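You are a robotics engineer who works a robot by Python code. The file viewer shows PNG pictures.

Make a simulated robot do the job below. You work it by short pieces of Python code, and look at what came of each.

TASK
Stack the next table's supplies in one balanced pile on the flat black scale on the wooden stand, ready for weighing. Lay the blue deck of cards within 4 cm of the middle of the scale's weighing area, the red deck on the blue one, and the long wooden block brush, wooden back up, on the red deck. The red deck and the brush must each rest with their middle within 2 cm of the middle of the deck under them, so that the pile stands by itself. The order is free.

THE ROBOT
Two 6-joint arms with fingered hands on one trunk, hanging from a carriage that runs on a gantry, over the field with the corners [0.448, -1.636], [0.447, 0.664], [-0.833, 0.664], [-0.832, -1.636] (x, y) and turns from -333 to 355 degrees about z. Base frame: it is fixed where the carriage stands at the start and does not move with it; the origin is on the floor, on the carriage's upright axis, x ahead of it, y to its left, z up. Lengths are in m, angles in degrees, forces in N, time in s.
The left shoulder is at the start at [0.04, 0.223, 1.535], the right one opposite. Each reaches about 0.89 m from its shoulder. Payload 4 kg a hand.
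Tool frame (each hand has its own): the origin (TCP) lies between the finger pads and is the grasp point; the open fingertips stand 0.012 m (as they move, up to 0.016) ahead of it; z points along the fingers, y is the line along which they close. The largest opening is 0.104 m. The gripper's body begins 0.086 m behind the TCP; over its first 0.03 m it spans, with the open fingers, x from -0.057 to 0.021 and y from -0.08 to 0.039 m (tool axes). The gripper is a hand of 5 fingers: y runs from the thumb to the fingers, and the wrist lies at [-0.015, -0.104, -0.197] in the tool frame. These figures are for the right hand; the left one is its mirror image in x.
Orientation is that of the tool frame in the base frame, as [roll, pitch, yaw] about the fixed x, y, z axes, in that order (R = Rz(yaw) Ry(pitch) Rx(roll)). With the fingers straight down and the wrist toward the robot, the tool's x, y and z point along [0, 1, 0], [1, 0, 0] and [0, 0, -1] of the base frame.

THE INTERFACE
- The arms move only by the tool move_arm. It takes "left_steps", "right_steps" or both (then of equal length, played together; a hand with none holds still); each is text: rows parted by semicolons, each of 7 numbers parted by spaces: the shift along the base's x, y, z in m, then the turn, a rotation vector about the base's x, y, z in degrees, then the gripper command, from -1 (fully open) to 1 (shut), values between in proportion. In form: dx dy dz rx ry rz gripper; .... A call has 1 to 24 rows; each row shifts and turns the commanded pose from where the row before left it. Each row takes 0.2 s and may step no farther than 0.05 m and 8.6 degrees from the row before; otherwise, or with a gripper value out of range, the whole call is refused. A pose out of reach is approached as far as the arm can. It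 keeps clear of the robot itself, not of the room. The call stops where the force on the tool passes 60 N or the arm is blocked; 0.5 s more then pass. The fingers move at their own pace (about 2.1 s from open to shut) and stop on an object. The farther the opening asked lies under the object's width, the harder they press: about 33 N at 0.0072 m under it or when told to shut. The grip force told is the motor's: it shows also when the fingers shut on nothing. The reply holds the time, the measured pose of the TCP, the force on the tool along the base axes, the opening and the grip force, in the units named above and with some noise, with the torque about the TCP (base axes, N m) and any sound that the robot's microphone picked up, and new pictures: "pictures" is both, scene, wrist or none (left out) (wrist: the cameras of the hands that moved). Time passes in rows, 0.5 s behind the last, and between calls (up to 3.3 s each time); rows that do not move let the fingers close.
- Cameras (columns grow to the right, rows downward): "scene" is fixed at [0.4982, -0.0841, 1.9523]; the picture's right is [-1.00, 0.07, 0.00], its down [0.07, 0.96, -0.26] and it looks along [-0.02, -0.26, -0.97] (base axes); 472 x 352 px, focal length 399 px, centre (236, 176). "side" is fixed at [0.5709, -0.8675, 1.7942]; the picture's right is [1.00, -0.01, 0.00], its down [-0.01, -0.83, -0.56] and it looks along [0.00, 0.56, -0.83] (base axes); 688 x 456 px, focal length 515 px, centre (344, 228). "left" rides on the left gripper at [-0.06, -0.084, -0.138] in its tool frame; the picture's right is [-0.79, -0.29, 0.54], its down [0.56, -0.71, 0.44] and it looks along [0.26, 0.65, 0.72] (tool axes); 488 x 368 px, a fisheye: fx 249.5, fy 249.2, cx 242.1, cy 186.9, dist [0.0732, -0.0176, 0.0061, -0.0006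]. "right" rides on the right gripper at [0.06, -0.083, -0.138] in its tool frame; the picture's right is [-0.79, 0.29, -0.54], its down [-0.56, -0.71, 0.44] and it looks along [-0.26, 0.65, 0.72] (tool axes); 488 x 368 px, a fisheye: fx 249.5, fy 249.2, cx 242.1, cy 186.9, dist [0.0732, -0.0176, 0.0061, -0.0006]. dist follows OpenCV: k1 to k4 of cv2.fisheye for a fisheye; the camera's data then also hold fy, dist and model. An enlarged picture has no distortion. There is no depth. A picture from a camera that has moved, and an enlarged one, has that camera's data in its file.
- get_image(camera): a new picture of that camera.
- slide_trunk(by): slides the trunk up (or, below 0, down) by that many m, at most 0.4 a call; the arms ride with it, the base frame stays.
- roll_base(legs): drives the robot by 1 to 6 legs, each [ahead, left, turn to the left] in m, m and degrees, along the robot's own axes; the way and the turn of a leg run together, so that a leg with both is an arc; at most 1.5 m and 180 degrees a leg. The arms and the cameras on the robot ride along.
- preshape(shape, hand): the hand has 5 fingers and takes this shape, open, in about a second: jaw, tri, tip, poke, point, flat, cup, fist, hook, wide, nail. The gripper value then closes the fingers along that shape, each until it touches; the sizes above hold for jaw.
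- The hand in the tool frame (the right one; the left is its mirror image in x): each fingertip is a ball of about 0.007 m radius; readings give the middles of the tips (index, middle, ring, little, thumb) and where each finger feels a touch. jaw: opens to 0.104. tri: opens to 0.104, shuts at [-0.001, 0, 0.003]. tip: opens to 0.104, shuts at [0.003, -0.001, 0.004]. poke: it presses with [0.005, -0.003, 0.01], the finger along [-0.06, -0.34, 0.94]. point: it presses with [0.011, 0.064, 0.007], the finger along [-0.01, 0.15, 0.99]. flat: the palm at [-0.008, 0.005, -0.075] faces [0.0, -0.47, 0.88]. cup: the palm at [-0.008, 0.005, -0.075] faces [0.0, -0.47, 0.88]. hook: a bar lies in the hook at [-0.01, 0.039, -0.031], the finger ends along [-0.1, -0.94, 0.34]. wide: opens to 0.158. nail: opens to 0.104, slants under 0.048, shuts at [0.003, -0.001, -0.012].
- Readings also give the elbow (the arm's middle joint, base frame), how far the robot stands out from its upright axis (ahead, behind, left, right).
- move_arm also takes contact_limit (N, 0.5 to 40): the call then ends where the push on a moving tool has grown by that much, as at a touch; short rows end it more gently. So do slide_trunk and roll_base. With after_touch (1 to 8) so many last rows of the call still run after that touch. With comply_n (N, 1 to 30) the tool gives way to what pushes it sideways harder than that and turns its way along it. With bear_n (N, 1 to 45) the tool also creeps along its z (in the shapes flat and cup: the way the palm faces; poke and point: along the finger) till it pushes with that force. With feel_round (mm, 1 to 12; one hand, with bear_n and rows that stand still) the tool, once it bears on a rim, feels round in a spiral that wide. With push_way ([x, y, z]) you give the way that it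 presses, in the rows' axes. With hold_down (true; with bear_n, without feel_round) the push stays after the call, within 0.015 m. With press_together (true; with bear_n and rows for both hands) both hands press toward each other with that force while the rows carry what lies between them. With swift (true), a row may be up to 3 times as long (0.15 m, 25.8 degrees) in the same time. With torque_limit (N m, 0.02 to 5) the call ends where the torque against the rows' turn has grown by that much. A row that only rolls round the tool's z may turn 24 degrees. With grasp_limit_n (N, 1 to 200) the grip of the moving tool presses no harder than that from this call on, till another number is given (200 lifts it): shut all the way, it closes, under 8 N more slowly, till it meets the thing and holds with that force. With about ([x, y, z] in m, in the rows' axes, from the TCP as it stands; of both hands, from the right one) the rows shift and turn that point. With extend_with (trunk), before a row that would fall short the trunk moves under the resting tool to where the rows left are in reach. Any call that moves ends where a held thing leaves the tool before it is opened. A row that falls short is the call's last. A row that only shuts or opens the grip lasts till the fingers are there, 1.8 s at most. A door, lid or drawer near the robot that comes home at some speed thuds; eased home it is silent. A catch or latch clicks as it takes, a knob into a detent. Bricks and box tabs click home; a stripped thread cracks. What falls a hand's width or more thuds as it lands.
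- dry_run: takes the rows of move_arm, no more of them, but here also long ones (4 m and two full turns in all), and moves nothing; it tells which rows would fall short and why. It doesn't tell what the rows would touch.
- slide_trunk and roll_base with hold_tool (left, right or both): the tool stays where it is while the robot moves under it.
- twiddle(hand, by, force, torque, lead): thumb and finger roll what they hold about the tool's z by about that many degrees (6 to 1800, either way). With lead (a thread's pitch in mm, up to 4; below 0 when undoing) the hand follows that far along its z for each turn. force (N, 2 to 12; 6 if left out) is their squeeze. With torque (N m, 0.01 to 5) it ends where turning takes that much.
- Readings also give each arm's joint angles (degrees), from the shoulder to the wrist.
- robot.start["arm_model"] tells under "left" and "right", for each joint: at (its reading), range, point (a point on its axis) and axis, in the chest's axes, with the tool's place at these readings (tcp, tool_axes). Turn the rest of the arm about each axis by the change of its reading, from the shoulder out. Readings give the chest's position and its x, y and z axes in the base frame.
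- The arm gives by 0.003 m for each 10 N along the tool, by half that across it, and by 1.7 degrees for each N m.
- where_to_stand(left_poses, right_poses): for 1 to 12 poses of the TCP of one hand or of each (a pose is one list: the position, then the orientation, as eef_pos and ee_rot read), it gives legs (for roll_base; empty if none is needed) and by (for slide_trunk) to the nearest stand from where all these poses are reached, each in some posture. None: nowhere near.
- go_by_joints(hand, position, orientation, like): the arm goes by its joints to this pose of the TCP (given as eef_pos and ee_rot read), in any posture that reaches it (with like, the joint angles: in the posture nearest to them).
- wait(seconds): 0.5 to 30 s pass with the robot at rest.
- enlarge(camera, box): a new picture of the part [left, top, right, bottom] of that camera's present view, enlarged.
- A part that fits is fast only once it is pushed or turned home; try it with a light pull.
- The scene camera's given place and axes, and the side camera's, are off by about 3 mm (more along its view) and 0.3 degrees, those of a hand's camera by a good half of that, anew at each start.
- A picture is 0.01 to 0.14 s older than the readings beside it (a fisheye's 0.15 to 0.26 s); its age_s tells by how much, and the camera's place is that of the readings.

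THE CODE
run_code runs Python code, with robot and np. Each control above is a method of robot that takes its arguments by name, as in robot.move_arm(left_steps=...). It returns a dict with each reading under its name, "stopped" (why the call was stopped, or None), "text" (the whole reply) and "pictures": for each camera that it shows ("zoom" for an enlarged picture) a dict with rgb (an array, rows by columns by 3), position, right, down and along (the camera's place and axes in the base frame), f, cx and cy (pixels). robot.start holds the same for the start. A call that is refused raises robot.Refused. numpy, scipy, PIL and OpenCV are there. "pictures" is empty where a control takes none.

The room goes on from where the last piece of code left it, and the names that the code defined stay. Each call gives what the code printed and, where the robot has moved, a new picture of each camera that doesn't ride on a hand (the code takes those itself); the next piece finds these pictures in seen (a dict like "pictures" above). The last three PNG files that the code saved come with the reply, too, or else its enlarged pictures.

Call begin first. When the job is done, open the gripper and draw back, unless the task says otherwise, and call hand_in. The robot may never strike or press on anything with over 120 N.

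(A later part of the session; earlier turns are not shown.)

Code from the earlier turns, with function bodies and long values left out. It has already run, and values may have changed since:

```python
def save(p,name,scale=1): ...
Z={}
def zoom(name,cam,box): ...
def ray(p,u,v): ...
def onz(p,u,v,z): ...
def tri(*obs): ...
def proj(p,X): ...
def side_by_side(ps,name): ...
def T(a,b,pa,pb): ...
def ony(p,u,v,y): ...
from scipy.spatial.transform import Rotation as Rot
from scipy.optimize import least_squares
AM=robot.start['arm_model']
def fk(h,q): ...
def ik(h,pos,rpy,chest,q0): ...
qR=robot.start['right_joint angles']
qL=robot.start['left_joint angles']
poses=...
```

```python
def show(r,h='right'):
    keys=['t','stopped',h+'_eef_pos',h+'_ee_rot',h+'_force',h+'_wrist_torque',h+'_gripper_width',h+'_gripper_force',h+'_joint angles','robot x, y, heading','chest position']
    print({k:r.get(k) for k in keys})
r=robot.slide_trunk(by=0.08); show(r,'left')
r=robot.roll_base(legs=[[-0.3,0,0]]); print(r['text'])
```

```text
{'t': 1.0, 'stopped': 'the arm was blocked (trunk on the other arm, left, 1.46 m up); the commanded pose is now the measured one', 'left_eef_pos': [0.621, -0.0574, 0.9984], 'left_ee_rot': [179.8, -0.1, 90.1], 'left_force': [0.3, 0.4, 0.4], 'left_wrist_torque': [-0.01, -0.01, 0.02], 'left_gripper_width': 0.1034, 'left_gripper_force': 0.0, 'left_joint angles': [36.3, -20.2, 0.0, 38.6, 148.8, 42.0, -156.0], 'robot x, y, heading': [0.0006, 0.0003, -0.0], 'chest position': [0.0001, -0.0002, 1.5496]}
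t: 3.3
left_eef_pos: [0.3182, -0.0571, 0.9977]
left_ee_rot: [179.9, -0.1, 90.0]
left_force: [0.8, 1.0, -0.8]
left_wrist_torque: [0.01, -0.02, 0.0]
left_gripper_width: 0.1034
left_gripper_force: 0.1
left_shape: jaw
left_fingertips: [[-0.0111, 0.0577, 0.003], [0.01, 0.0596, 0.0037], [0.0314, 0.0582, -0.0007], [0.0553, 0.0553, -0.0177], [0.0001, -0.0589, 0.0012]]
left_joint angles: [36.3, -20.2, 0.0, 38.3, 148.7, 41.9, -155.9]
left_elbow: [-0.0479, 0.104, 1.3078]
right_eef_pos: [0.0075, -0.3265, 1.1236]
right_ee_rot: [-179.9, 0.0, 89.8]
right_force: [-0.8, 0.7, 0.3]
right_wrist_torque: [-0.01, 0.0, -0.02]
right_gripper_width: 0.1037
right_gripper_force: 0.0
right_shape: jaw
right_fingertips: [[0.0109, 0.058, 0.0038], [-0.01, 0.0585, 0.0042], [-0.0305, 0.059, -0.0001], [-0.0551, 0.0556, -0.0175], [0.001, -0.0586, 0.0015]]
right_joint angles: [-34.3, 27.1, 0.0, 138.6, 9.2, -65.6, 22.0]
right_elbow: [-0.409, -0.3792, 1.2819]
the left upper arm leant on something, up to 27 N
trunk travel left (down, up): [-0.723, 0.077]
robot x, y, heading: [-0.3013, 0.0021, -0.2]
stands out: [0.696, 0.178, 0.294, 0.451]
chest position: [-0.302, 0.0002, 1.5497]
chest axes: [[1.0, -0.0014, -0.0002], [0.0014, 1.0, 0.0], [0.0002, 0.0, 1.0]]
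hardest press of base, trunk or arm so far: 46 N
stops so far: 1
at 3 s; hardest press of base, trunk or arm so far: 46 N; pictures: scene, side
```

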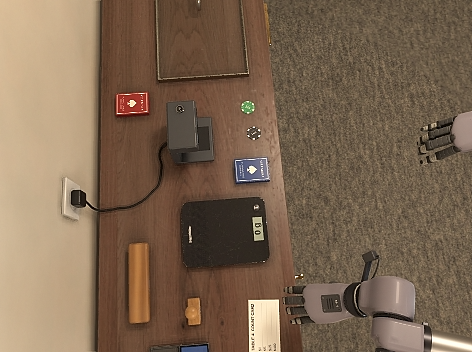

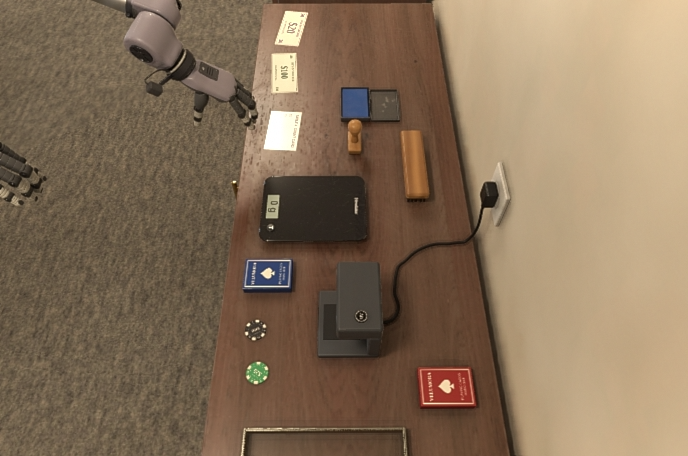

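```python
s='0 0.02 0 0 0 0 -1; 0 0.025 0 0 0 0 -1; 0 0.025 0 0 0 0 -1'
d=robot.dry_run(left_steps=s); print(d['text'])
for dy in [0,0.02,0.045,0.07,0.1]:
    print(ik('left',np.array([0.3182,-0.0571+dy,0.9977]),[180,0,90],np.array([-0.302,0,1.5497]),qL))
if 'fall short' not in d['text'] or 'no row' in d['text']:
    r=robot.move_arm(left_steps=s); print(r['text'])
```

```text
every row is in reach
left fingertips at the last pose, as now bent (base frame): [[0.377, 0.001, 0.994], [0.378, 0.022, 0.993], [0.378, 0.043, 0.998], [0.374, 0.067, 1.016], [0.26, 0.012, 0.995]]
(array([  36. ,  -20.2,    0. ,   39.1,  149.2,   42.3, -156.6]), 0.0, array([-0.0477,  0.1044,  1.3061]))
(array([  33.2,  -18.5,    0. ,   44.3,  152.7,   43.7, -160.8]), 0.0, array([-0.0581,  0.1137,  1.2932]))
(array([  30.7,  -16.3,    0. ,   49.2,  156.8,   45. , -165. ]), 0.0, array([-0.0675,  0.1264,  1.2811]))
(array([  28.8,  -14. ,    0. ,   52.9,  160.6,   46.1, -168.3]), 0.0, array([-0.0744,  0.1399,  1.2718]))
(array([  27.3,  -11.3,    0. ,   56.1,  164. ,   47.2, -171. ]), 0.0029, array([-0.0806,  0.1554,  1.2636]))
t: 4.0
left_eef_pos: [0.3193, -0.0562, 0.999]
left_ee_rot: [179.8, -0.1, 90.0]
left_force: [0.1, -0.8, -0.1]
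left_wrist_torque: [0.01, 0.0, -0.01]
left_gripper_width: 0.1034
left_gripper_force: 0.0
left_shape: jaw
left_fingertips: [[-0.0111, 0.0577, 0.003], [0.01, 0.0596, 0.0037], [0.0314, 0.0582, -0.0007], [0.0553, 0.0553, -0.0177], [0.0001, -0.0589, 0.0012]]
left_joint angles: [36.3, -20.0, 0.0, 38.7, 149.1, 42.1, -156.4]
left_elbow: [-0.0472, 0.1056, 1.3082]
right_eef_pos: [0.0073, -0.3265, 1.1237]
right_ee_rot: [-180.0, 0.0, 89.8]
right_force: [1.4, -0.7, 0.1]
right_wrist_torque: [0.03, 0.01, -0.03]
right_gripper_width: 0.1037
right_gripper_force: 0.0
right_shape: jaw
right_fingertips: [[0.0109, 0.058, 0.0038], [-0.01, 0.0585, 0.0042], [-0.0305, 0.059, -0.0001], [-0.0551, 0.0556, -0.0175], [0.001, -0.0586, 0.0015]]
right_joint angles: [-34.3, 27.1, 0.0, 138.6, 9.2, -65.6, 22.0]
right_elbow: [-0.409, -0.3792, 1.2819]
left joints allow a turn about the tool's z of: [10.0, 0.0]
the left upper arm leant on something, up to 41 N
trunk travel left (down, up): [-0.723, 0.077]
robot x, y, heading: [-0.3018, 0.0021, -0.2]
stands out: [0.698, 0.178, 0.294, 0.451]
chest position: [-0.3024, 0.0002, 1.5497]
chest axes: [[1.0, -0.0014, 0.0], [0.0014, 1.0, 0.0], [0.0, 0.0, 1.0]]
hardest press of base, trunk or arm so far: 46 N
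stops so far: 2
stopped in row 2 (right hand): the arm was blocked; the commanded pose is now the measured one
at 4 s; hardest press of base, trunk or arm so far: 46 N; pictures: scene, side
```

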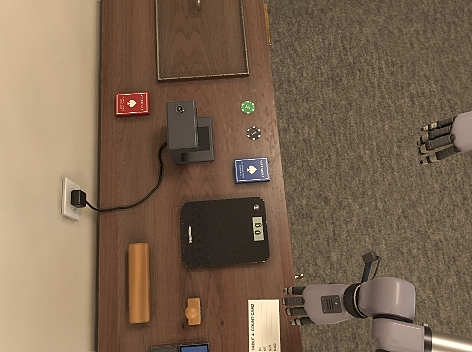

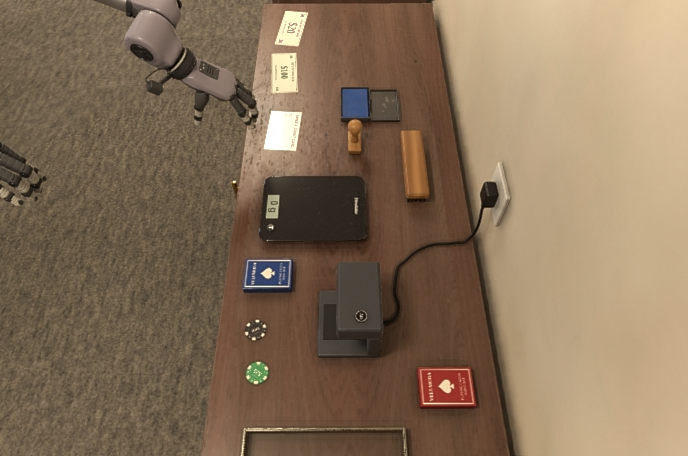

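```python
def joint_rows(h,q0,q1,n,g=-1,heading=0):
    rows=[];Rh=Rot.from_euler('z',heading,degrees=True).as_matrix()
    p0,R0,_=fk(h,q0)
    for i in range(1,n+1):
        q=np.array(q0)+(np.array(q1)-np.array(q0))*i/n
        p,R,_=fk(h,q)
        rv=Rot.from_matrix(R@R0.T).as_rotvec(degrees=True)
        rows.append(list(Rh@(p-p0))+list(Rh@rv)+[g]);p0,R0=p,R
    return rows
def fmt(rows): return '; '.join(' '.join('%.5f'%v for v in r) for r in rows)
q0=np.array(r['left_joint angles']); q1=q0+np.array([2,5,0,0,0,0,0])
rows=joint_rows('left',q0,q1,5); print(np.array(rows))
print(robot.dry_run(left_steps=fmt(rows))['text'])
print(fk('left',q0)[2][:4],fk('left',q1)[2][:4])
```

```text
[[ 0.0067  0.0138  0.0003  0.8039 -0.4     0.5948 -1.    ]
 [ 0.0065  0.0139  0.0005  0.7997 -0.4     0.6004 -1.    ]
 [ 0.0064  0.014   0.0008  0.7955 -0.4     0.606  -1.    ]
 [ 0.0063  0.014   0.0011  0.7912 -0.4     0.6115 -1.    ]
 [ 0.0061  0.0141  0.0013  0.7869 -0.4     0.617  -1.    ]]
every row is in reach
left fingertips at the last pose, as now bent (base frame): [[0.411, 0.005, 1.001], [0.411, 0.026, 1.002], [0.409, 0.047, 1.007], [0.403, 0.069, 1.026], [0.293, 0.01, 0.998]]
[[ 0.04    0.1524  0.    ]
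 [ 0.04    0.223   0.    ]
 [ 0.0975  0.1877 -0.0781]
 [ 0.2558  0.1053 -0.2426]] [[ 0.04    0.1524  0.    ]
 [ 0.04    0.223   0.    ]
 [ 0.1018  0.1963 -0.0782]
 [ 0.2698  0.1339 -0.242 ]]
at 4 s; hardest press of base, trunk or arm so far: 46 N; pictures: scene, side
```

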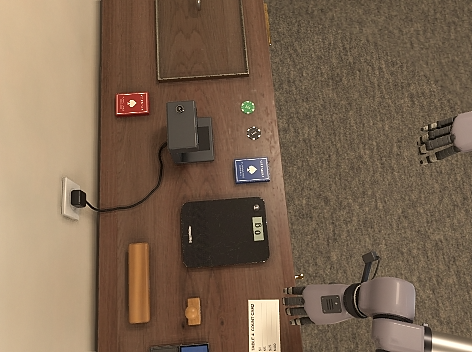

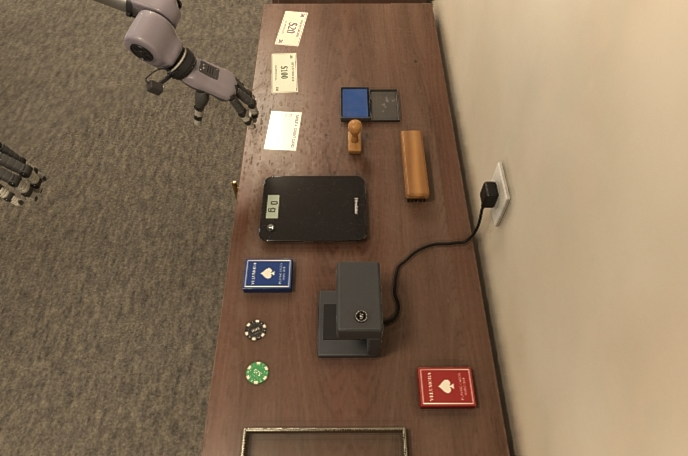

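```python
r=robot.move_arm(left_steps=fmt(rows)); print(r['text'])
```

```text
t: 5.4
left_eef_pos: [0.352, 0.0132, 1.0]
left_ee_rot: [177.5, -4.0, 93.2]
left_force: [-0.6, 0.4, 0.2]
left_wrist_torque: [-0.02, -0.01, 0.01]
left_gripper_width: 0.1034
left_gripper_force: 0.0
left_shape: jaw
left_fingertips: [[-0.0111, 0.0577, 0.003], [0.01, 0.0596, 0.0037], [0.0314, 0.0582, -0.0007], [0.0553, 0.0553, -0.0177], [0.0001, -0.0589, 0.0012]]
left_joint angles: [37.9, -15.0, 0.0, 39.0, 148.9, 41.7, -156.1]
left_elbow: [-0.0339, 0.1325, 1.3082]
right_eef_pos: [0.007, -0.3266, 1.1236]
right_ee_rot: [-179.9, 0.0, 89.8]
right_force: [-0.1, 0.5, -0.1]
right_wrist_torque: [0.02, -0.04, -0.01]
right_gripper_width: 0.1037
right_gripper_force: 0.0
right_shape: jaw
right_fingertips: [[0.0109, 0.058, 0.0038], [-0.01, 0.0585, 0.0042], [-0.0305, 0.059, -0.0001], [-0.0551, 0.0556, -0.0175], [0.001, -0.0586, 0.0015]]
right_joint angles: [-34.3, 27.1, 0.0, 138.6, 9.2, -65.6, 22.0]
right_elbow: [-0.409, -0.3792, 1.2819]
left joints allow a turn about the tool's z of: [10.0, -10.0]
trunk travel left (down, up): [-0.723, 0.077]
robot x, y, heading: [-0.3018, 0.0021, -0.2]
stands out: [0.727, 0.178, 0.291, 0.451]
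chest position: [-0.3025, 0.0001, 1.5497]
chest axes: [[1.0, -0.0014, -0.0001], [0.0014, 1.0, -0.0001], [0.0001, 0.0001, 1.0]]
hardest press of base, trunk or arm so far: 46 N
stops so far: 2
at 5 s; hardest press of base, trunk or arm so far: 46 N; pictures: scene, side
```

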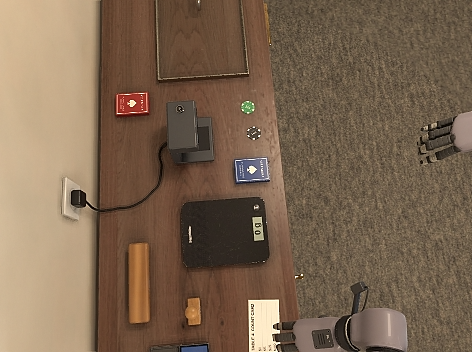

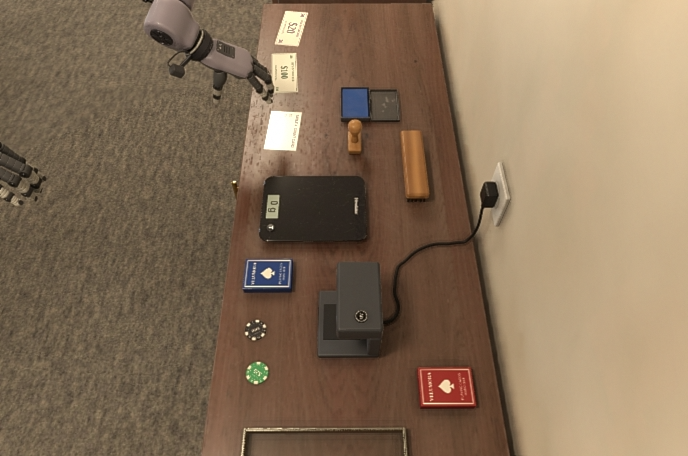

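```python
q0=np.array(r['left_joint angles']); ch=np.array(r['chest position'])
q1=np.array([36,15,0,55,145,45,-152]); q2=np.array([-25,25,0,115,140,70,-150])
for a,b in [(q0,q1),(q1,q2)]:
    for s in np.linspace(0,1,6):
        p,R,P=fk('left',a+(b-a)*s); print(np.round(a+(b-a)*s),p+ch,R[:,2],P[3]+ch, (p+ch+R@np.array([-0.06,-0.084,-0.138])))
rowsA=joint_rows('left',q0,q1,14); rowsB=joint_rows('left',q1,q2,16)
for rr in (rowsA,rowsB):
    a=np.array(rr);print(np.linalg.norm(a[:,:3],axis=1).max(),np.linalg.norm(a[:,3:6],axis=1).max())
print(robot.dry_run(left_steps=fmt(rowsA))['text'])
```

```text
[  38.  -15.    0.   39.  149.   42. -156.] [0.3511 0.0146 1.0006] [ 0.0411  0.0701 -0.9967] [-0.0344  0.134   1.3061] [ 0.2651 -0.0594  1.1303]
[  38.   -9.    0.   42.  148.   42. -155.] [0.3737 0.1046 1.0038] [ 0.0729  0.1565 -0.985 ] [-0.0315  0.1692  1.2986] [0.2896 0.013  1.1231]
[  37.   -3.    0.   45.  147.   43. -154.] [0.3893 0.1945 1.0153] [ 0.099   0.2468 -0.964 ] [-0.0309  0.205   1.2941] [0.3084 0.0865 1.1225]
[  37.    3.    0.   49.  147.   44. -154.] [0.3981 0.2828 1.0351] [ 0.1191  0.3391 -0.9332] [-0.0326  0.2411  1.2925] [0.3215 0.1599 1.1286]
[  36.    9.    0.   52.  146.   44. -153.] [0.4003 0.3681 1.063 ] [ 0.1331  0.4319 -0.8921] [-0.0365  0.2769  1.294 ] [0.3292 0.232  1.1412]
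[  36.   15.    0.   55.  145.   45. -152.] [0.3965 0.449  1.0986] [ 0.141   0.5232 -0.8405] [-0.0426  0.3121  1.2986] [0.3318 0.3017 1.1603]
[  36.   15.    0.   55.  145.   45. -152.] [0.3965 0.449  1.0986] [ 0.141   0.5232 -0.8405] [-0.0426  0.3121  1.2986] [0.3318 0.3017 1.1603]
[  24.   17.    0.   67.  144.   50. -152.] [0.3228 0.468  1.0575] [ 0.0663  0.5786 -0.8129] [-0.102   0.3237  1.2608] [0.2675 0.3147 1.1137]
[  12.   19.    0.   79.  143.   55. -151.] [0.2447 0.4785 1.0309] [ 0.0033  0.627  -0.779 ] [-0.1674  0.3351  1.2371] [0.1963 0.3209 1.0809]
[  -1.   21.    0.   91.  142.   60. -151.] [0.1653 0.4806 1.0182] [-0.0471  0.667  -0.7435] [-0.2356  0.3464  1.2281] [0.121  0.3201 1.0626]
[ -13.   23.    0.  103.  141.   65. -150.] [0.0867 0.4748 1.0188] [-0.0856  0.6975 -0.7114] [-0.3031  0.3575  1.2341] [0.0443 0.3126 1.0589]
[ -25.   25.    0.  115.  140.   70. -150.] [0.0108 0.4619 1.0315] [-0.115   0.7173 -0.6872] [-0.3668  0.3685  1.2542] [-0.0314  0.2992  1.0696]
0.0332658189862177 2.576515345826458
0.02748310961875331 1.7993781199743315
every row is in reach
left fingertips at the last pose, as now bent (base frame): [[0.454, 0.46, 1.114], [0.445, 0.477, 1.122], [0.435, 0.492, 1.134], [0.418, 0.5, 1.158], [0.346, 0.429, 1.078]]
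at 5 s; hardest press of base, trunk or arm so far: 46 N; pictures: scene, side
```

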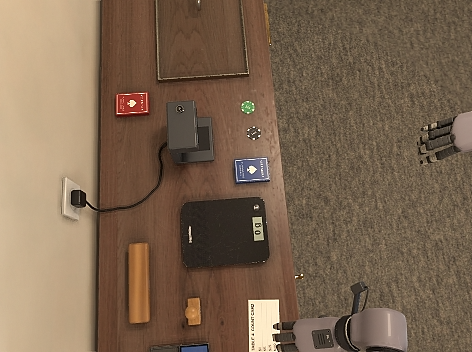

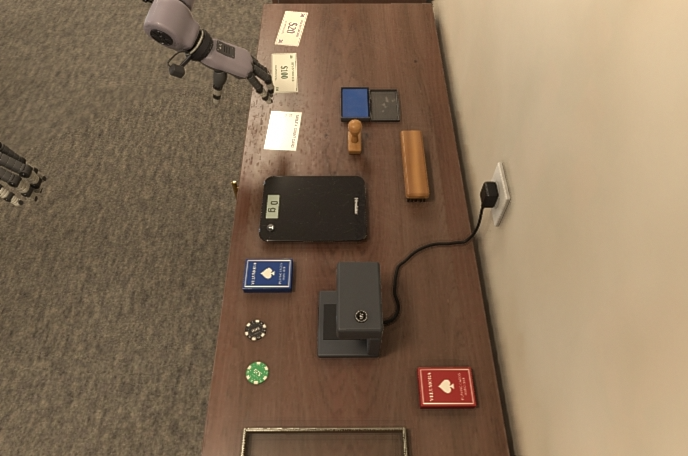

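```python
qa=np.array([36,3,0,55,147,44,-154]); qb=np.array([-5,15,0,112,140,60,-150])
for a,b in [(q0,qa),(qa,qb)]:
    for s in np.linspace(0,1,4):
        p,R,P=fk('left',a+(b-a)*s); print(np.round(a+(b-a)*s),p+ch,P[3]+ch)
rows=joint_rows('left',q0,qa,10)+joint_rows('left',qa,qb,14)
d=robot.dry_run(left_steps=fmt(rows))['text'];print(d)
if d.startswith('every row'):
    r=robot.move_arm(left_steps=fmt(rows)); print(r['text'])
```

```text
[  38.  -15.    0.   39.  149.   42. -156.] [0.3511 0.0146 1.0006] [-0.0344  0.134   1.3061]
[  37.   -9.    0.   44.  148.   42. -155.] [0.3818 0.1052 1.0161] [-0.0326  0.1692  1.2976]
[  37.   -3.    0.   50.  148.   43. -155.] [0.4036 0.1947 1.0409] [-0.0331  0.205   1.292 ]
[  36.    3.    0.   55.  147.   44. -154.] [0.417  0.2807 1.0749] [-0.036   0.2411  1.2895]
[  36.    3.    0.   55.  147.   44. -154.] [0.417  0.2807 1.0749] [-0.036   0.2411  1.2895]
[  22.    7.    0.   74.  145.   49. -153.] [0.3499 0.3375 1.0675] [-0.1047  0.265   1.2453]
[   9.   11.    0.   93.  142.   55. -151.] [0.2734 0.3745 1.0819] [-0.1816  0.2887  1.2203]
[  -5.   15.    0.  112.  140.   60. -150.] [0.1937 0.389  1.1159] [-0.2613  0.3121  1.2159]
every row is in reach
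left fingertips at the last pose, as now bent (base frame): [[0.249, 0.398, 1.138], [0.24, 0.414, 1.147], [0.229, 0.428, 1.159], [0.209, 0.434, 1.181], [0.146, 0.372, 1.089]]
t: 10.7
left_eef_pos: [0.1935, 0.3895, 1.1176]
left_ee_rot: [148.9, -25.3, 123.4]
left_force: [0.2, 0.1, -0.2]
left_wrist_torque: [-0.02, -0.02, 0.0]
left_gripper_width: 0.1034
left_gripper_force: 0.1
left_shape: jaw
left_fingertips: [[-0.0111, 0.0577, 0.003], [0.01, 0.0596, 0.0037], [0.0314, 0.0582, -0.0007], [0.0553, 0.0553, -0.0177], [0.0001, -0.0589, 0.0012]]
left_joint angles: [-5.1, 15.5, 0.0, 112.4, 140.8, 60.4, -150.2]
left_elbow: [-0.2595, 0.3157, 1.2181]
right_eef_pos: [0.0072, -0.3264, 1.1237]
right_ee_rot: [-179.9, 0.0, 89.8]
right_force: [-0.3, -0.4, 0.0]
right_wrist_torque: [0.01, 0.01, 0.0]
right_gripper_width: 0.1037
right_gripper_force: 0.0
right_shape: jaw
right_fingertips: [[0.0109, 0.058, 0.0038], [-0.01, 0.0585, 0.0042], [-0.0305, 0.059, -0.0001], [-0.0551, 0.0556, -0.0175], [0.001, -0.0586, 0.0015]]
right_joint angles: [-34.3, 27.1, 0.0, 138.6, 9.2, -65.6, 22.0]
right_elbow: [-0.409, -0.3792, 1.2819]
left joints allow a turn about the tool's z of: [20.0, -110.0]
trunk travel left (down, up): [-0.723, 0.077]
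robot x, y, heading: [-0.3018, 0.0021, -0.2]
stands out: [0.561, 0.178, 0.445, 0.451]
chest position: [-0.3023, 0.0002, 1.5497]
chest axes: [[1.0, -0.0014, 0.0], [0.0014, 1.0, 0.0001], [0.0, -0.0001, 1.0]]
hardest press of base, trunk or arm so far: 46 N
stops so far: 2
at 11 s; hardest press of base, trunk or arm so far: 46 N; pictures: scene, side
```

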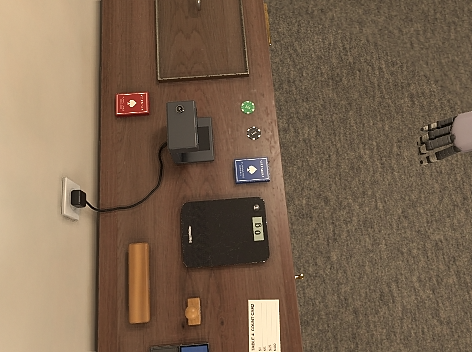

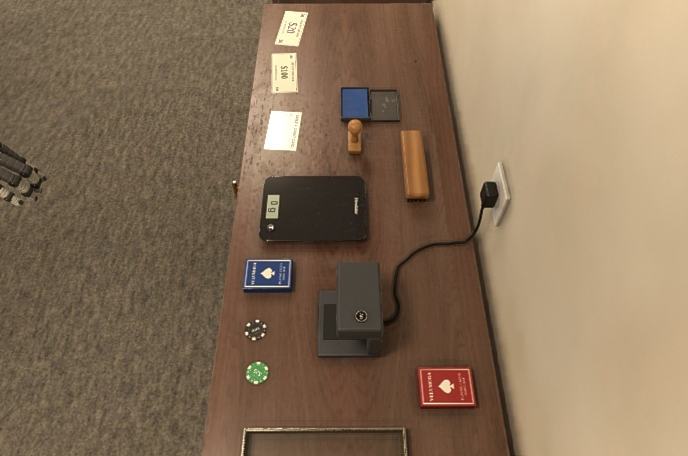

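```python
print(ik('left',np.array([0.02,0.34,1.14]),[180,0,90],ch,[-34,27,0,138,-9,-65,-21]))
try:
    r=robot.go_by_joints(hand='left',position=[0.02,0.34,1.14],orientation=[180,0,90],like=[-32,30,0,139,10,-68,25]); print(r['text'])
except robot.Refused as e: print('refused',e)
```

```text
(array([-33.9,  36.1,   0. , 138.9,  12.3, -65. ,  29.3]), 0.0, array([-0.3924,  0.4259,  1.3021]))
t: 14.6
left_eef_pos: [0.0195, 0.3407, 1.1403]
left_ee_rot: [-179.9, 0.1, 90.0]
left_force: [0.6, 0.2, -0.3]
left_wrist_torque: [0.0, -0.01, -0.01]
left_gripper_width: 0.1035
left_gripper_force: 0.0
left_shape: jaw
left_fingertips: [[-0.0111, 0.0577, 0.003], [0.01, 0.0596, 0.0037], [0.0314, 0.0582, -0.0007], [0.0553, 0.0553, -0.0177], [0.0001, -0.0589, 0.0012]]
left_joint angles: [-34.5, 36.8, 0.0, 138.9, 12.2, -64.4, 30.1]
left_elbow: [-0.392, 0.4299, 1.3079]
right_eef_pos: [0.0071, -0.3264, 1.1236]
right_ee_rot: [-179.9, 0.0, 89.8]
right_force: [0.4, -0.2, 0.0]
right_wrist_torque: [-0.01, 0.01, 0.0]
right_gripper_width: 0.1037
right_gripper_force: 0.0
right_shape: jaw
right_fingertips: [[0.0109, 0.058, 0.0038], [-0.01, 0.0585, 0.0042], [-0.0305, 0.059, -0.0001], [-0.0551, 0.0556, -0.0175], [0.001, -0.0586, 0.0015]]
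right_joint angles: [-34.3, 27.1, 0.0, 138.6, 9.2, -65.6, 22.0]
right_elbow: [-0.409, -0.3792, 1.2819]
trunk travel left (down, up): [-0.723, 0.077]
robot x, y, heading: [-0.3018, 0.0021, -0.2]
stands out: [0.397, 0.178, 0.506, 0.451]
chest position: [-0.3024, 0.0002, 1.5497]
chest axes: [[1.0, -0.0014, -0.0001], [0.0014, 1.0, 0.0], [0.0001, 0.0, 1.0]]
hardest press of base, trunk or arm so far: 46 N
stops so far: 2
at 15 s; hardest press of base, trunk or arm so far: 46 N; pictures: scene, side
```

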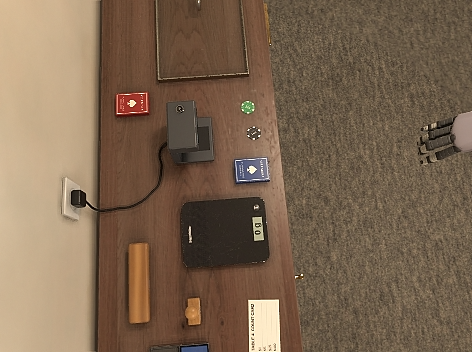

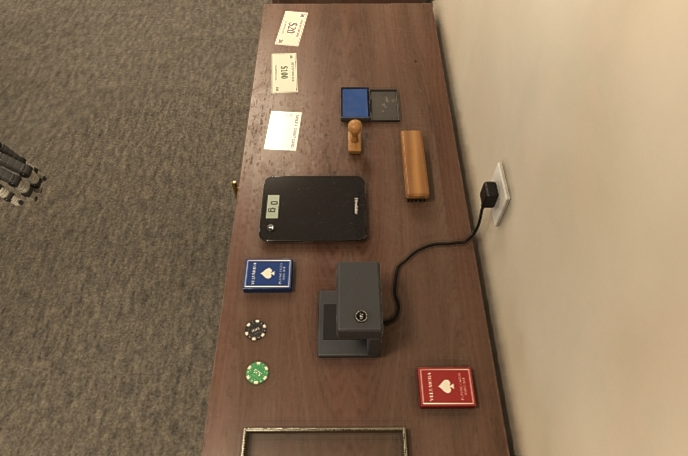

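```python
cz=1.5497
def chk(c,lst):
    print('chest',c)
    q=qR
    for p,yaw in lst:
        q,e,el=ik('right',np.array(p),[180,0,yaw],np.array(c),q); print('  ',p,yaw,q,e,el)
for c in [(0.1,0.05,cz),(0.1,0.1,cz),(0.13,0.1,cz)]:
    chk(c,[((0.43,-0.378,1.1),90),((0.43,-0.378,1.05),135),((0.43,-0.378,1.0),180),((0.43,-0.378,0.905),180),((0.527,-0.217,1.0),90),((0.527,-0.217,0.92),90)])
for c in [(0.3,-0.3,cz),(0.25,-0.35,1.5),(0.2,-0.35,1.45)]:
    chk(c,[((0.6,-0.6,1.1),90),((0.753,-0.6,1.08),135),((0.753,-0.6,1.08),180),((0.753,-0.6,0.905),180)])
for c in [(0.2,0.2,cz),(0.25,0.2,cz)]:
    chk(c,[((0.737,-0.105,1.05),90),((0.737,-0.105,0.915),90),((0.527,-0.217,1.03),90),((0.527,-0.217,0.97),90)])
```

```text
chest (0.1, 0.05, 1.5497)
   (0.43, -0.378, 1.1) 90 [-48.9  67.    0.  121.9   6.7 -33.7  61.3] 0.0 [ 0.0585 -0.4897  1.4386]
   (0.43, -0.378, 1.05) 135 [-66.  107.6   0.  114.   96.7  11.  -31. ] 0.0183 [ 0.2472 -0.501   1.5643]
   (0.43, -0.378, 1.0) 180 [-66.  113.3   0.  119.2  95.2  -2.5 -64.2] 0.1042 [ 0.2768 -0.4889  1.5775]
   (0.43, -0.378, 0.905) 180 [-66.  105.2   0.  117.8  97.2  -5.3 -73.7] 0.1743 [ 0.2345 -0.5051  1.5586]
   (0.527, -0.217, 1.0) 90 [-66.  147.    0.  123.8 159.5  39.4 -16.7] 0.1549 [ 0.4159 -0.3604  1.6394]
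   (0.527, -0.217, 0.92) 90 [-66.  147.    0.  122.2 160.7  35.6 -17.4] 0.2231 [ 0.4159 -0.3604  1.6394]
chest (0.1, 0.1, 1.5497)
   (0.43, -0.378, 1.1) 90 [-55.3  78.4   0.  110.7  -6.5 -20.9  84.4] 0.0151 [ 0.1004 -0.46    1.4855]
   (0.43, -0.378, 1.05) 135 [-66.   99.2   0.  107.6  63.    9.   -4.5] 0.0209 [ 0.2024 -0.4627  1.5444]
   (0.43, -0.378, 1.0) 180 [-66.  111.6   0.  115.3 102.6  -4.8 -73.8] 0.1144 [ 0.2678 -0.443   1.5734]
   (0.43, -0.378, 0.905) 180 [-66.  103.9   0.  114.2 102.   -6.9 -80.4] 0.1758 [ 0.2278 -0.457   1.5557]
   (0.527, -0.217, 1.0) 90 [-66.  147.    0.  120.6 164.   36.7 -19.9] 0.1342 [ 0.4159 -0.3104  1.6394]
   (0.527, -0.217, 0.92) 90 [-66.  140.9   0.  119.5 161.4  33.3 -23.7] 0.2075 [ 0.3963 -0.3399  1.6307]
chest (0.13, 0.1, 1.5497)
   (0.43, -0.378, 1.1) 90 [-58.8  77.1   0.  110.2 -16.4 -20.8  92.3] 0.0302 [ 0.1198 -0.4583  1.4839]
   (0.43, -0.378, 1.05) 135 [-66.   89.2   0.  100.   14.6  15.   34.7] 0.0134 [ 0.1779 -0.467   1.5201]
   (0.43, -0.378, 1.0) 180 [-66.   95.9   0.   90.3 -20.7  36.8  34.2] 0.0868 [ 0.2148 -0.4652  1.5365]
   (0.43, -0.378, 0.905) 180 [-66.   88.4   0.   91.6 -27.1  31.7  33. ] 0.1682 [ 0.1738 -0.4669  1.5183]
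   (0.527, -0.217, 1.0) 90 [-15.2   9.5   0.  107.4   7.1 -55.    3.5] 0.0 [ 0.11   -0.1801  1.2144]
   (0.527, -0.217, 0.92) 90 [-12.4   7.2   0.   90.6   7.1 -41.2   0.1] 0.0 [ 0.1263 -0.166   1.2098]
chest (0.3, -0.3, 1.5497)
   (0.6, -0.6, 1.1) 90 [-33.   12.5   0.  136.6   4.6 -66.3   9.9] 0.0 [ 0.1824 -0.5974  1.2515]
   (0.753, -0.6, 1.08) 135 [  0.6  22.5   0.  108.6  45.7 -77.8 -36.5] 0.0 [ 0.3736 -0.6545  1.2321]
   (0.753, -0.6, 1.08) 180 [  15.1   21.5    0.    92.5   60.  -103.3  -78.6] 0.0 [ 0.4524 -0.6494  1.2485]
   (0.753, -0.6, 0.905) 180 [  24.4   13.5    0.    47.4   49.6  -81.9 -107.9] 0.0 [ 0.5059 -0.603   1.2576]
chest (0.25, -0.35, 1.5)
   (0.6, -0.6, 1.1) 90 [-16.1  -8.7   0.  138.4  -5.2 -84.9  -6.5] 0.0 [ 0.2245 -0.521   1.1649]
   (0.753, -0.6, 1.08) 135 [ 11.9  11.3   0.  107.2  35.9 -89.3 -35.3] 0.0 [ 0.3894 -0.6401  1.1761]
   (0.753, -0.6, 1.08) 180 [  25.    12.9    0.    90.2   52.7 -109.8  -74.2] 0.0 [ 0.4589 -0.6499  1.2087]
   (0.753, -0.6, 0.905) 180 [ 28.5   8.5   0.   52.5  44.5 -86.2 -99.3] 0.0 [ 0.479  -0.6238  1.2154]
chest (0.2, -0.35, 1.45)
   (0.6, -0.6, 1.1) 90 [ -1.9  -8.2   0.  136.3  -6.4 -97.1  -6. ] 0.0 [ 0.2592 -0.5239  1.1087]
   (0.753, -0.6, 1.08) 135 [ 23.1  10.1   0.  101.2  35.4 -94.6 -34.3] 0.0 [ 0.4006 -0.6333  1.1502]
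   (0.753, -0.6, 1.08) 180 [  36.3   11.4    0.    81.4   51.2 -113.   -73.8] 0.0 [ 0.4638 -0.6413  1.1959]
   (0.753, -0.6, 0.905) 180 [ 38.2   8.1   0.   45.6  43.2 -88.7 -98.1] 0.0 [ 0.4746 -0.6215  1.2011]
chest (0.2, 0.2, 1.5497)
   (0.737, -0.105, 1.05) 90 [  9.    5.5   0.   92.3   5.3 -64.3   0.2] 0.0 [ 0.3236 -0.0557  1.2162]
   (0.737, -0.105, 0.915) 90 [ 12.5   3.9   0.   62.8   5.7 -38.4  -2.8] 0.0 [ 0.344  -0.0462  1.2212]
   (0.527, -0.217, 1.03) 90 [-33.9  38.7   0.  114.7  18.  -41.3  23.4] 0.0 [ 0.1152 -0.2382  1.3101]
   (0.527, -0.217, 0.97) 90 [-28.4  29.5   0.  103.8  19.8 -37.2  11.2] 0.0 [ 0.1243 -0.1925  1.2719]
chest (0.25, 0.2, 1.5497)
   (0.737, -0.105, 1.05) 90 [  0.5   6.4   0.  102.2   5.7 -65.6   1.5] 0.0 [ 0.3234 -0.0614  1.2081]
   (0.737, -0.105, 0.915) 90 [  3.1   4.3   0.   74.5   5.5 -40.7  -1.8] 0.0 [ 0.3389 -0.049   1.2088]
   (0.527, -0.217, 1.03) 90 [-45.7  43.5   0.  117.3   9.3 -32.9  35.4] 0.0 [ 0.1326 -0.2599  1.3537]
   (0.527, -0.217, 0.97) 90 [-37.8  32.    0.  107.2  15.6 -31.   17.6] 0.0 [ 0.135  -0.2053  1.3007]
at 15 s; hardest press of base, trunk or arm so far: 46 N; pictures: none, as the robot has not moved
```

```python
state={'r':r,'g':-1}
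def pose():
    r=state['r']; return np.array(r['right_eef_pos']),Rot.from_euler('xyz',r['right_ee_rot'],degrees=True)
def brief(r):
    state['r']=r
    for l in r['text'].split('\n'):
        if l.startswith('left') or l.startswith('chest axes') or l.startswith('stands') or l.startswith('trunk travel') or l.startswith('right_shape'): continue
        print(l)
def mkrows(pos,yaw=None,step=0.03,astep=6,g=None,R=None,tail=0):
    p0,R0=pose(); g=state['g'] if g is None else g
    Rg=R if R is not None else (R0 if yaw is None else Rot.from_euler('xyz',[180,0,yaw],degrees=True))
    d=np.array(pos)-p0; rv=(Rg*R0.inv()).as_rotvec(degrees=True)
    n=int(max(1,np.ceil(np.linalg.norm(d)/step),np.ceil(np.linalg.norm(rv)/astep)))
    return [list(d/n)+list(rv/n)+[g]]*n+[[0]*6+[g]]*tail
def goto(pos,yaw=None,step=0.03,astep=6,g=None,R=None,tail=0,quiet=False,**kw):
    rows=mkrows(pos,yaw,step,astep,g,R,tail)
    assert len(rows)<=24,len(rows)
    d=robot.dry_run(right_steps=fmt(rows))['text']
    if not d.startswith('every row'): raise RuntimeError(d)
    r=robot.move_arm(right_steps=fmt(rows),**kw)
    if g is not None: state['g']=g
    state['r']=r
    if quiet: show(r)
    else: brief(r)
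    if r['stopped'] and 'contact_limit' not in kw: raise RuntimeError(r['stopped'])
    if 'leant' in r['text']: raise RuntimeError(r['text'])
    return r
r=robot.preshape(shape='tri',hand='right'); brief(r)
goto([0.13,-0.378,1.09],90,quiet=True)
goto([0.13,-0.378,1.06],180)
```

```text
t: 15.5
right_eef_pos: [0.0072, -0.3265, 1.1237]
right_ee_rot: [-180.0, 0.0, 89.8]
right_force: [0.8, 0.0, 0.6]
right_wrist_torque: [0.01, 0.01, 0.02]
right_gripper_width: 0.1038
right_gripper_force: 0.1
right_fingertips: [[0.0109, 0.058, 0.0038], [-0.01, 0.0585, 0.0042], [-0.0251, -0.0079, -0.0496], [-0.0415, -0.0107, -0.0555], [0.001, -0.0586, 0.0015]]
right_joint angles: [-34.3, 27.0, 0.0, 138.6, 9.2, -65.6, 22.0]
right_elbow: [-0.409, -0.3792, 1.2819]
robot x, y, heading: [-0.3018, 0.0021, -0.2]
chest position: [-0.3024, 0.0002, 1.5497]
hardest press of base, trunk or arm so far: 46 N
stops so far: 2
{'t': 17.0, 'stopped': None, 'right_eef_pos': [0.1283, -0.3791, 1.0914], 'right_ee_rot': [-179.8, 0.0, 89.9], 'right_force': [-0.3, -0.7, 0.0], 'right_wrist_torque': [-0.03, -0.03, -0.01], 'right_gripper_width': 0.1038, 'right_gripper_force': 0.0, 'right_joint angles': [-10.7, 27.0, 0.0, 115.2, 19.7, -65.6, 12.2], 'robot x, y, heading': [-0.3018, 0.0021, -0.2], 'chest position': [-0.3025, 0.0001, 1.5498]}
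t: 20.7
right_eef_pos: [0.1307, -0.3768, 1.0594]
right_ee_rot: [179.6, 0.0, -179.9]
right_force: [-0.2, -0.2, -0.2]
right_wrist_torque: [0.01, 0.0, 0.02]
right_gripper_width: 0.1038
right_gripper_force: 0.0
right_fingertips: [[0.0109, 0.058, 0.0038], [-0.01, 0.0585, 0.0042], [-0.0254, -0.0063, -0.0561], [-0.0421, -0.0107, -0.0626], [0.0005, -0.0601, 0.0019]]
right_joint angles: [13.4, 31.3, 0.0, 84.6, 68.7, -98.8, -87.0]
right_elbow: [-0.1636, -0.403, 1.275]
right joints allow a turn about the tool's z of: [210.0, -20.0]
robot x, y, heading: [-0.3018, 0.0021, -0.2]
chest position: [-0.3024, 0.0002, 1.5497]
hardest press of base, trunk or arm so far: 46 N
stops so far: 2
at 21 s; hardest press of base, trunk or arm so far: 46 N; pictures: scene, side
```

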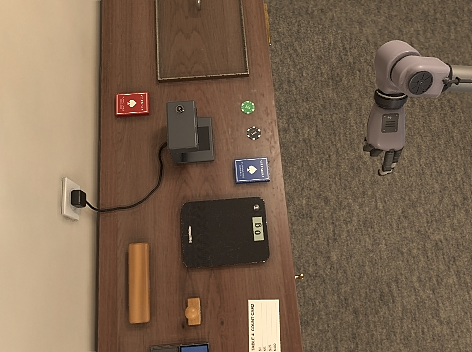

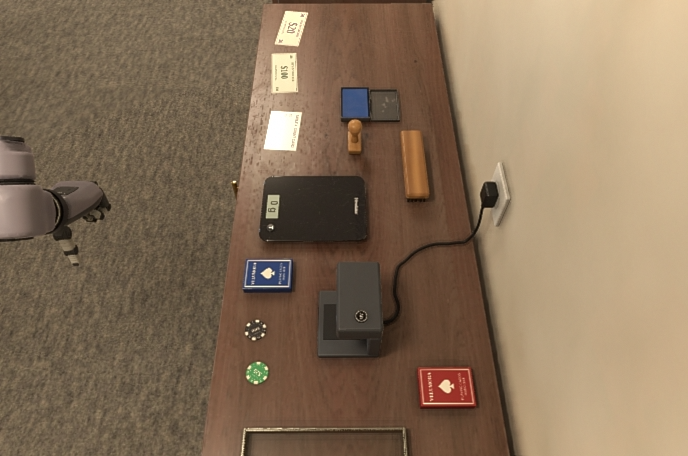

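```python
def roll(x,y,**kw):
    cx,cy,hd=state['r']['robot x, y, heading']
    d=Rot.from_euler('z',-hd,degrees=True).apply([x-cx,y-cy,0])
    r=robot.roll_base(legs=[[float(d[0]),float(d[1]),0]],**kw); state['r']=r; show(r)
    if r['stopped'] or 'leant' in r['text']: raise RuntimeError(r['text'])
    return r
roll(0.03,0.0)
goto([0.43,-0.378,0.97],180,g=-0.75,tail=2,pictures='wrist')
p=state['r']['pictures']['right']; W={'b1':p}; save(p,'a.png',2)
zoom('t1','side',[200,200,350,340]);zoom('t2','scene',[200,120,310,220]); side_by_side([Z['t1'],Z['t2']],'b.png')
```

```text
{'t': 23.1, 'stopped': None, 'right_eef_pos': [0.472, -0.3809, 1.0584], 'right_ee_rot': [179.6, 0.1, 179.8], 'right_force': [-0.3, 0.2, 0.2], 'right_wrist_torque': [0.01, -0.02, 0.02], 'right_gripper_width': 0.1038, 'right_gripper_force': 0.1, 'right_joint angles': [13.3, 31.4, 0.0, 84.9, 68.8, -98.8, -86.7], 'robot x, y, heading': [0.0439, 0.0009, -0.2], 'chest position': [0.041, -0.0011, 1.5492]}
t: 24.5
right_eef_pos: [0.4293, -0.3749, 0.9696]
right_ee_rot: [-180.0, -0.2, 179.9]
right_force: [0.5, 0.0, 0.9]
right_mean force: [0.32, -0.35, -0.43]
right_wrist_torque: [0.04, 0.0, 0.01]
right_gripper_width: 0.0938
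right_gripper_force: 0.1
right_fingertips: [[0.0101, 0.0521, 0.0055], [-0.0097, 0.0522, 0.0041], [-0.0254, -0.0063, -0.0561], [-0.0421, -0.0107, -0.0626], [0.0001, -0.0533, 0.0029]]
right_joint angles: [7.7, 27.4, 0.0, 77.1, 63.9, -90.7, -96.9]
right_elbow: [0.1481, -0.3843, 1.25]
right joints allow a turn about the tool's z of: [260.0, -50.0]
robot x, y, heading: [0.0444, 0.0009, -0.2]
chest position: [0.0413, -0.0011, 1.5492]
hardest press of base, trunk or arm so far: 46 N
stops so far: 2
at 25 s; hardest press of base, trunk or arm so far: 46 N; pictures: scene, side, a.png, b.png
```

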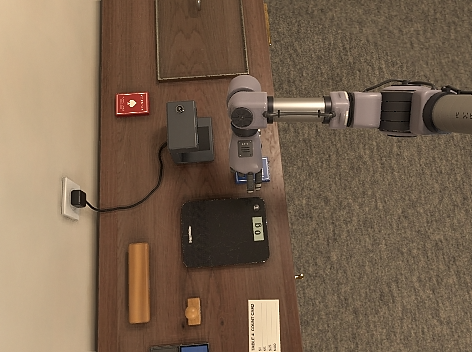

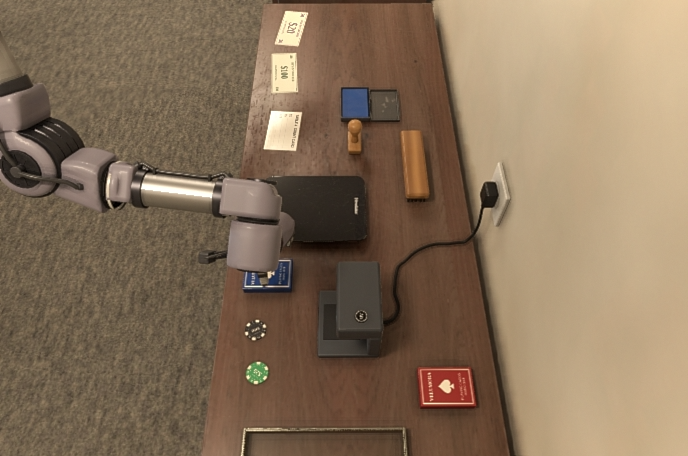

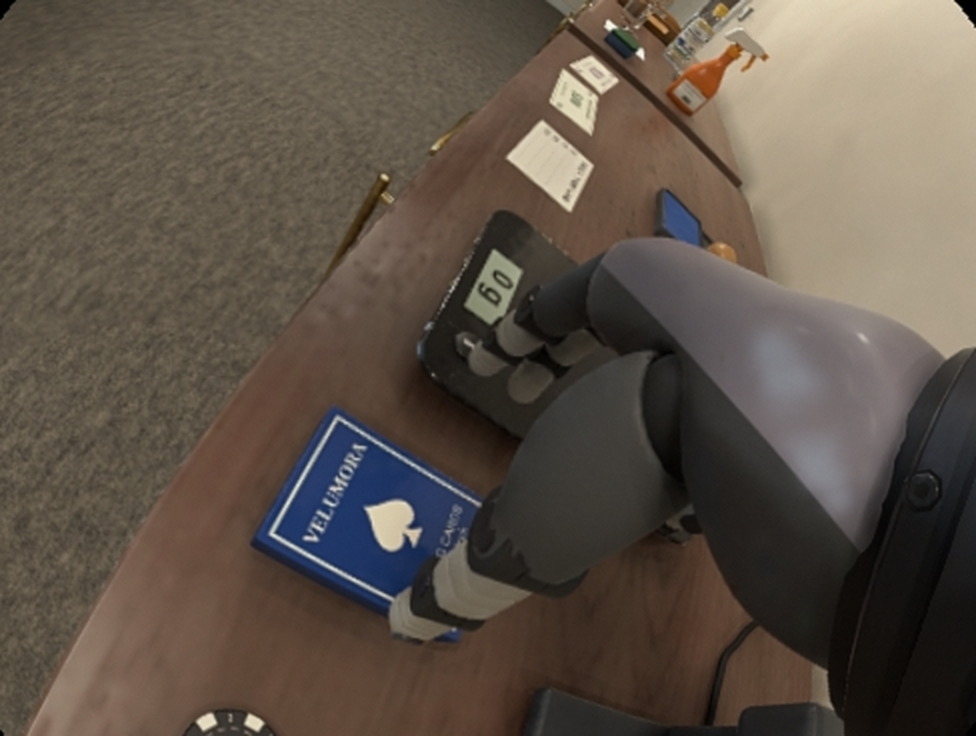

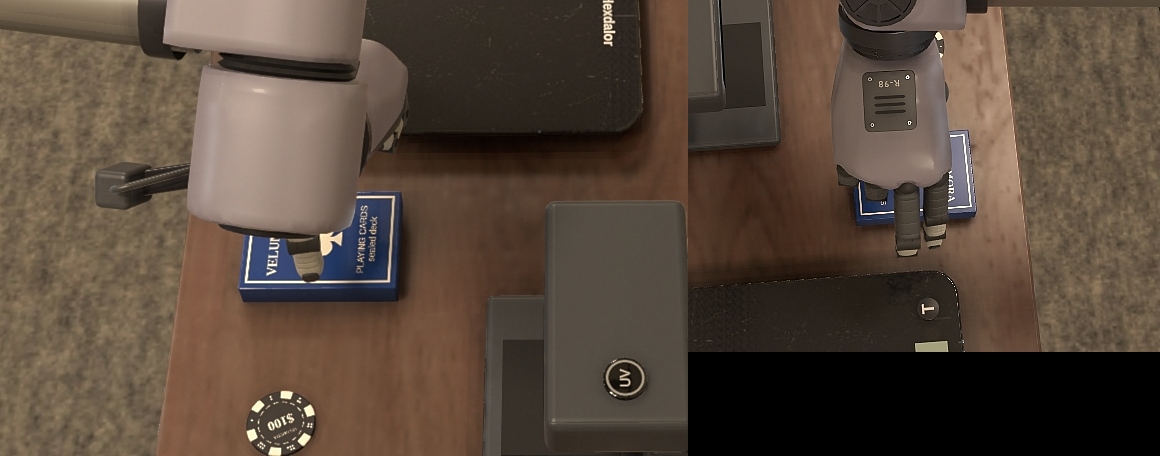

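```python
import cv2
_ray0=ray
def ray(p,u,v):
    if p.get('model')=='fisheye':
        K=np.array([[p['f'],0,p['cx']],[0,p['fy'],p['cy']],[0,0,1.]])
        xy=cv2.fisheye.undistortPoints(np.array([[[u,v]]],float),K,np.array(p['dist'],float))[0,0]
        d=np.array(p['right'])*xy[0]+np.array(p['down'])*xy[1]+np.array(p['along'])
        return np.array(p['position']),d/np.linalg.norm(d)
    return _ray0(p,u,v)
p=W['b1']
for z in (0.904,0.907):
    print(z,[onz(p,u/2-.25,v/2-.25,z) for u,v in [(334,407),(252,539),(391,523)]])
print(tri((p,334/2-.25,407/2-.25),(Z['bd'],205,126)),tri((p,334/2-.25,407/2-.25),(Z['bs'],1028-688,235)))
print(tri((p,252/2-.25,539/2-.25),(Z['bd'],186,302)),tri((p,252/2-.25,539/2-.25),(Z['bs'],1015-688,99)))
p0,R0=pose()
tips=p0+R0.apply(np.array(state['r']['right_fingertips']))
print(tips); print([proj(Z['t1'],t) for t in tips]); print([proj(Z['t2'],t)+[688,0] for t in tips])
```

```text
0.904 [array([ 0.3791, -0.3468,  0.904 ]), array([ 0.3775, -0.4175,  0.904 ]), array([ 0.4266, -0.3813,  0.904 ])]
0.907 [array([ 0.3789, -0.3485,  0.907 ]), array([ 0.3774, -0.4181,  0.907 ]), array([ 0.4258, -0.3825,  0.907 ])]
(array([ 0.3791, -0.3467,  0.9067]), [0.0014341040761671126, 0.0014341040761671217]) (array([ 0.3829, -0.3459,  0.9009]), [0.00372575406775085, 0.0037257540677509138])
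(array([ 0.3794, -0.418 ,  0.917 ]), [0.0032329695604349064, 0.0032329695604348956]) (array([ 0.3817, -0.4154,  0.8895]), [0.0035832811068266315, 0.003583281106826643])
[[ 0.4193 -0.3228  0.9641]
 [ 0.4391 -0.3227  0.9655]
 [ 0.4549 -0.3812  1.0256]
 [ 0.4716 -0.3857  1.0321]
 [ 0.4291 -0.4282  0.9667]]
[array([305.2095, 109.9122]), array([338.4698, 108.3693]), array([347.5885, 137.6103]), array([376.8771, 137.9765]), array([307.1636, 266.1379])]
[array([941.2217, 224.6233]), array([914.054 , 226.2522]), array([887.5188, 125.2793]), array([862.9961, 118.0084]), array([915.4445,  87.1225])]
at 25 s; hardest press of base, trunk or arm so far: 46 N; pictures: none, as the robot has not moved
```

```python
goto([0.426,-0.380,0.93],180,g=-0.6,tail=2,quiet=True)
r=goto([0.426,-0.380,0.897],180,step=0.003,contact_limit=2.5,pictures='wrist')
save(r['pictures']['right'],'a.png',2)
```

```text
{'t': 25.8, 'stopped': None, 'right_eef_pos': [0.4271, -0.3832, 0.9331], 'right_ee_rot': [-179.9, -0.1, -179.6], 'right_force': [-0.3, 0.4, 0.9], 'right_wrist_torque': [0.0, -0.03, -0.01], 'right_gripper_width': 0.0828, 'right_gripper_force': 0.1, 'right_joint angles': [10.6, 25.3, 0.0, 66.6, 61.6, -87.9, -104.7], 'robot x, y, heading': [0.0444, 0.0009, -0.2], 'chest position': [0.0414, -0.0011, 1.5492]}
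t: 28.0
right_eef_pos: [0.4283, -0.3797, 0.9123]
right_ee_rot: [179.9, 0.2, -180.0]
right_force: [0.1, -0.3, -0.2]
right_wrist_torque: [-0.02, -0.01, -0.01]
right_gripper_width: 0.0821
right_gripper_force: 0.0
right_fingertips: [[0.0101, 0.0488, 0.0041], [-0.0102, 0.0487, 0.0038], [-0.0254, -0.0063, -0.0561], [-0.0421, -0.0107, -0.0626], [0.0003, -0.0493, 0.0026]]
right_joint angles: [12.9, 23.7, 0.0, 60.0, 60.2, -85.4, -108.6]
right_elbow: [0.1802, -0.3627, 1.2477]
right joints allow a turn about the tool's z of: [260.0, -70.0]
robot x, y, heading: [0.0444, 0.0009, -0.2]
chest position: [0.0414, -0.0011, 1.5492]
hardest press of base, trunk or arm so far: 46 N
stops so far: 2
stopped in row 9 (right hand): the force on the tool changed by as much as was asked; the commanded pose now lies on the row's line, as far along as the tool got
at 28 s; hardest press of base, trunk or arm so far: 46 N; pictures: scene, side, a.png
```

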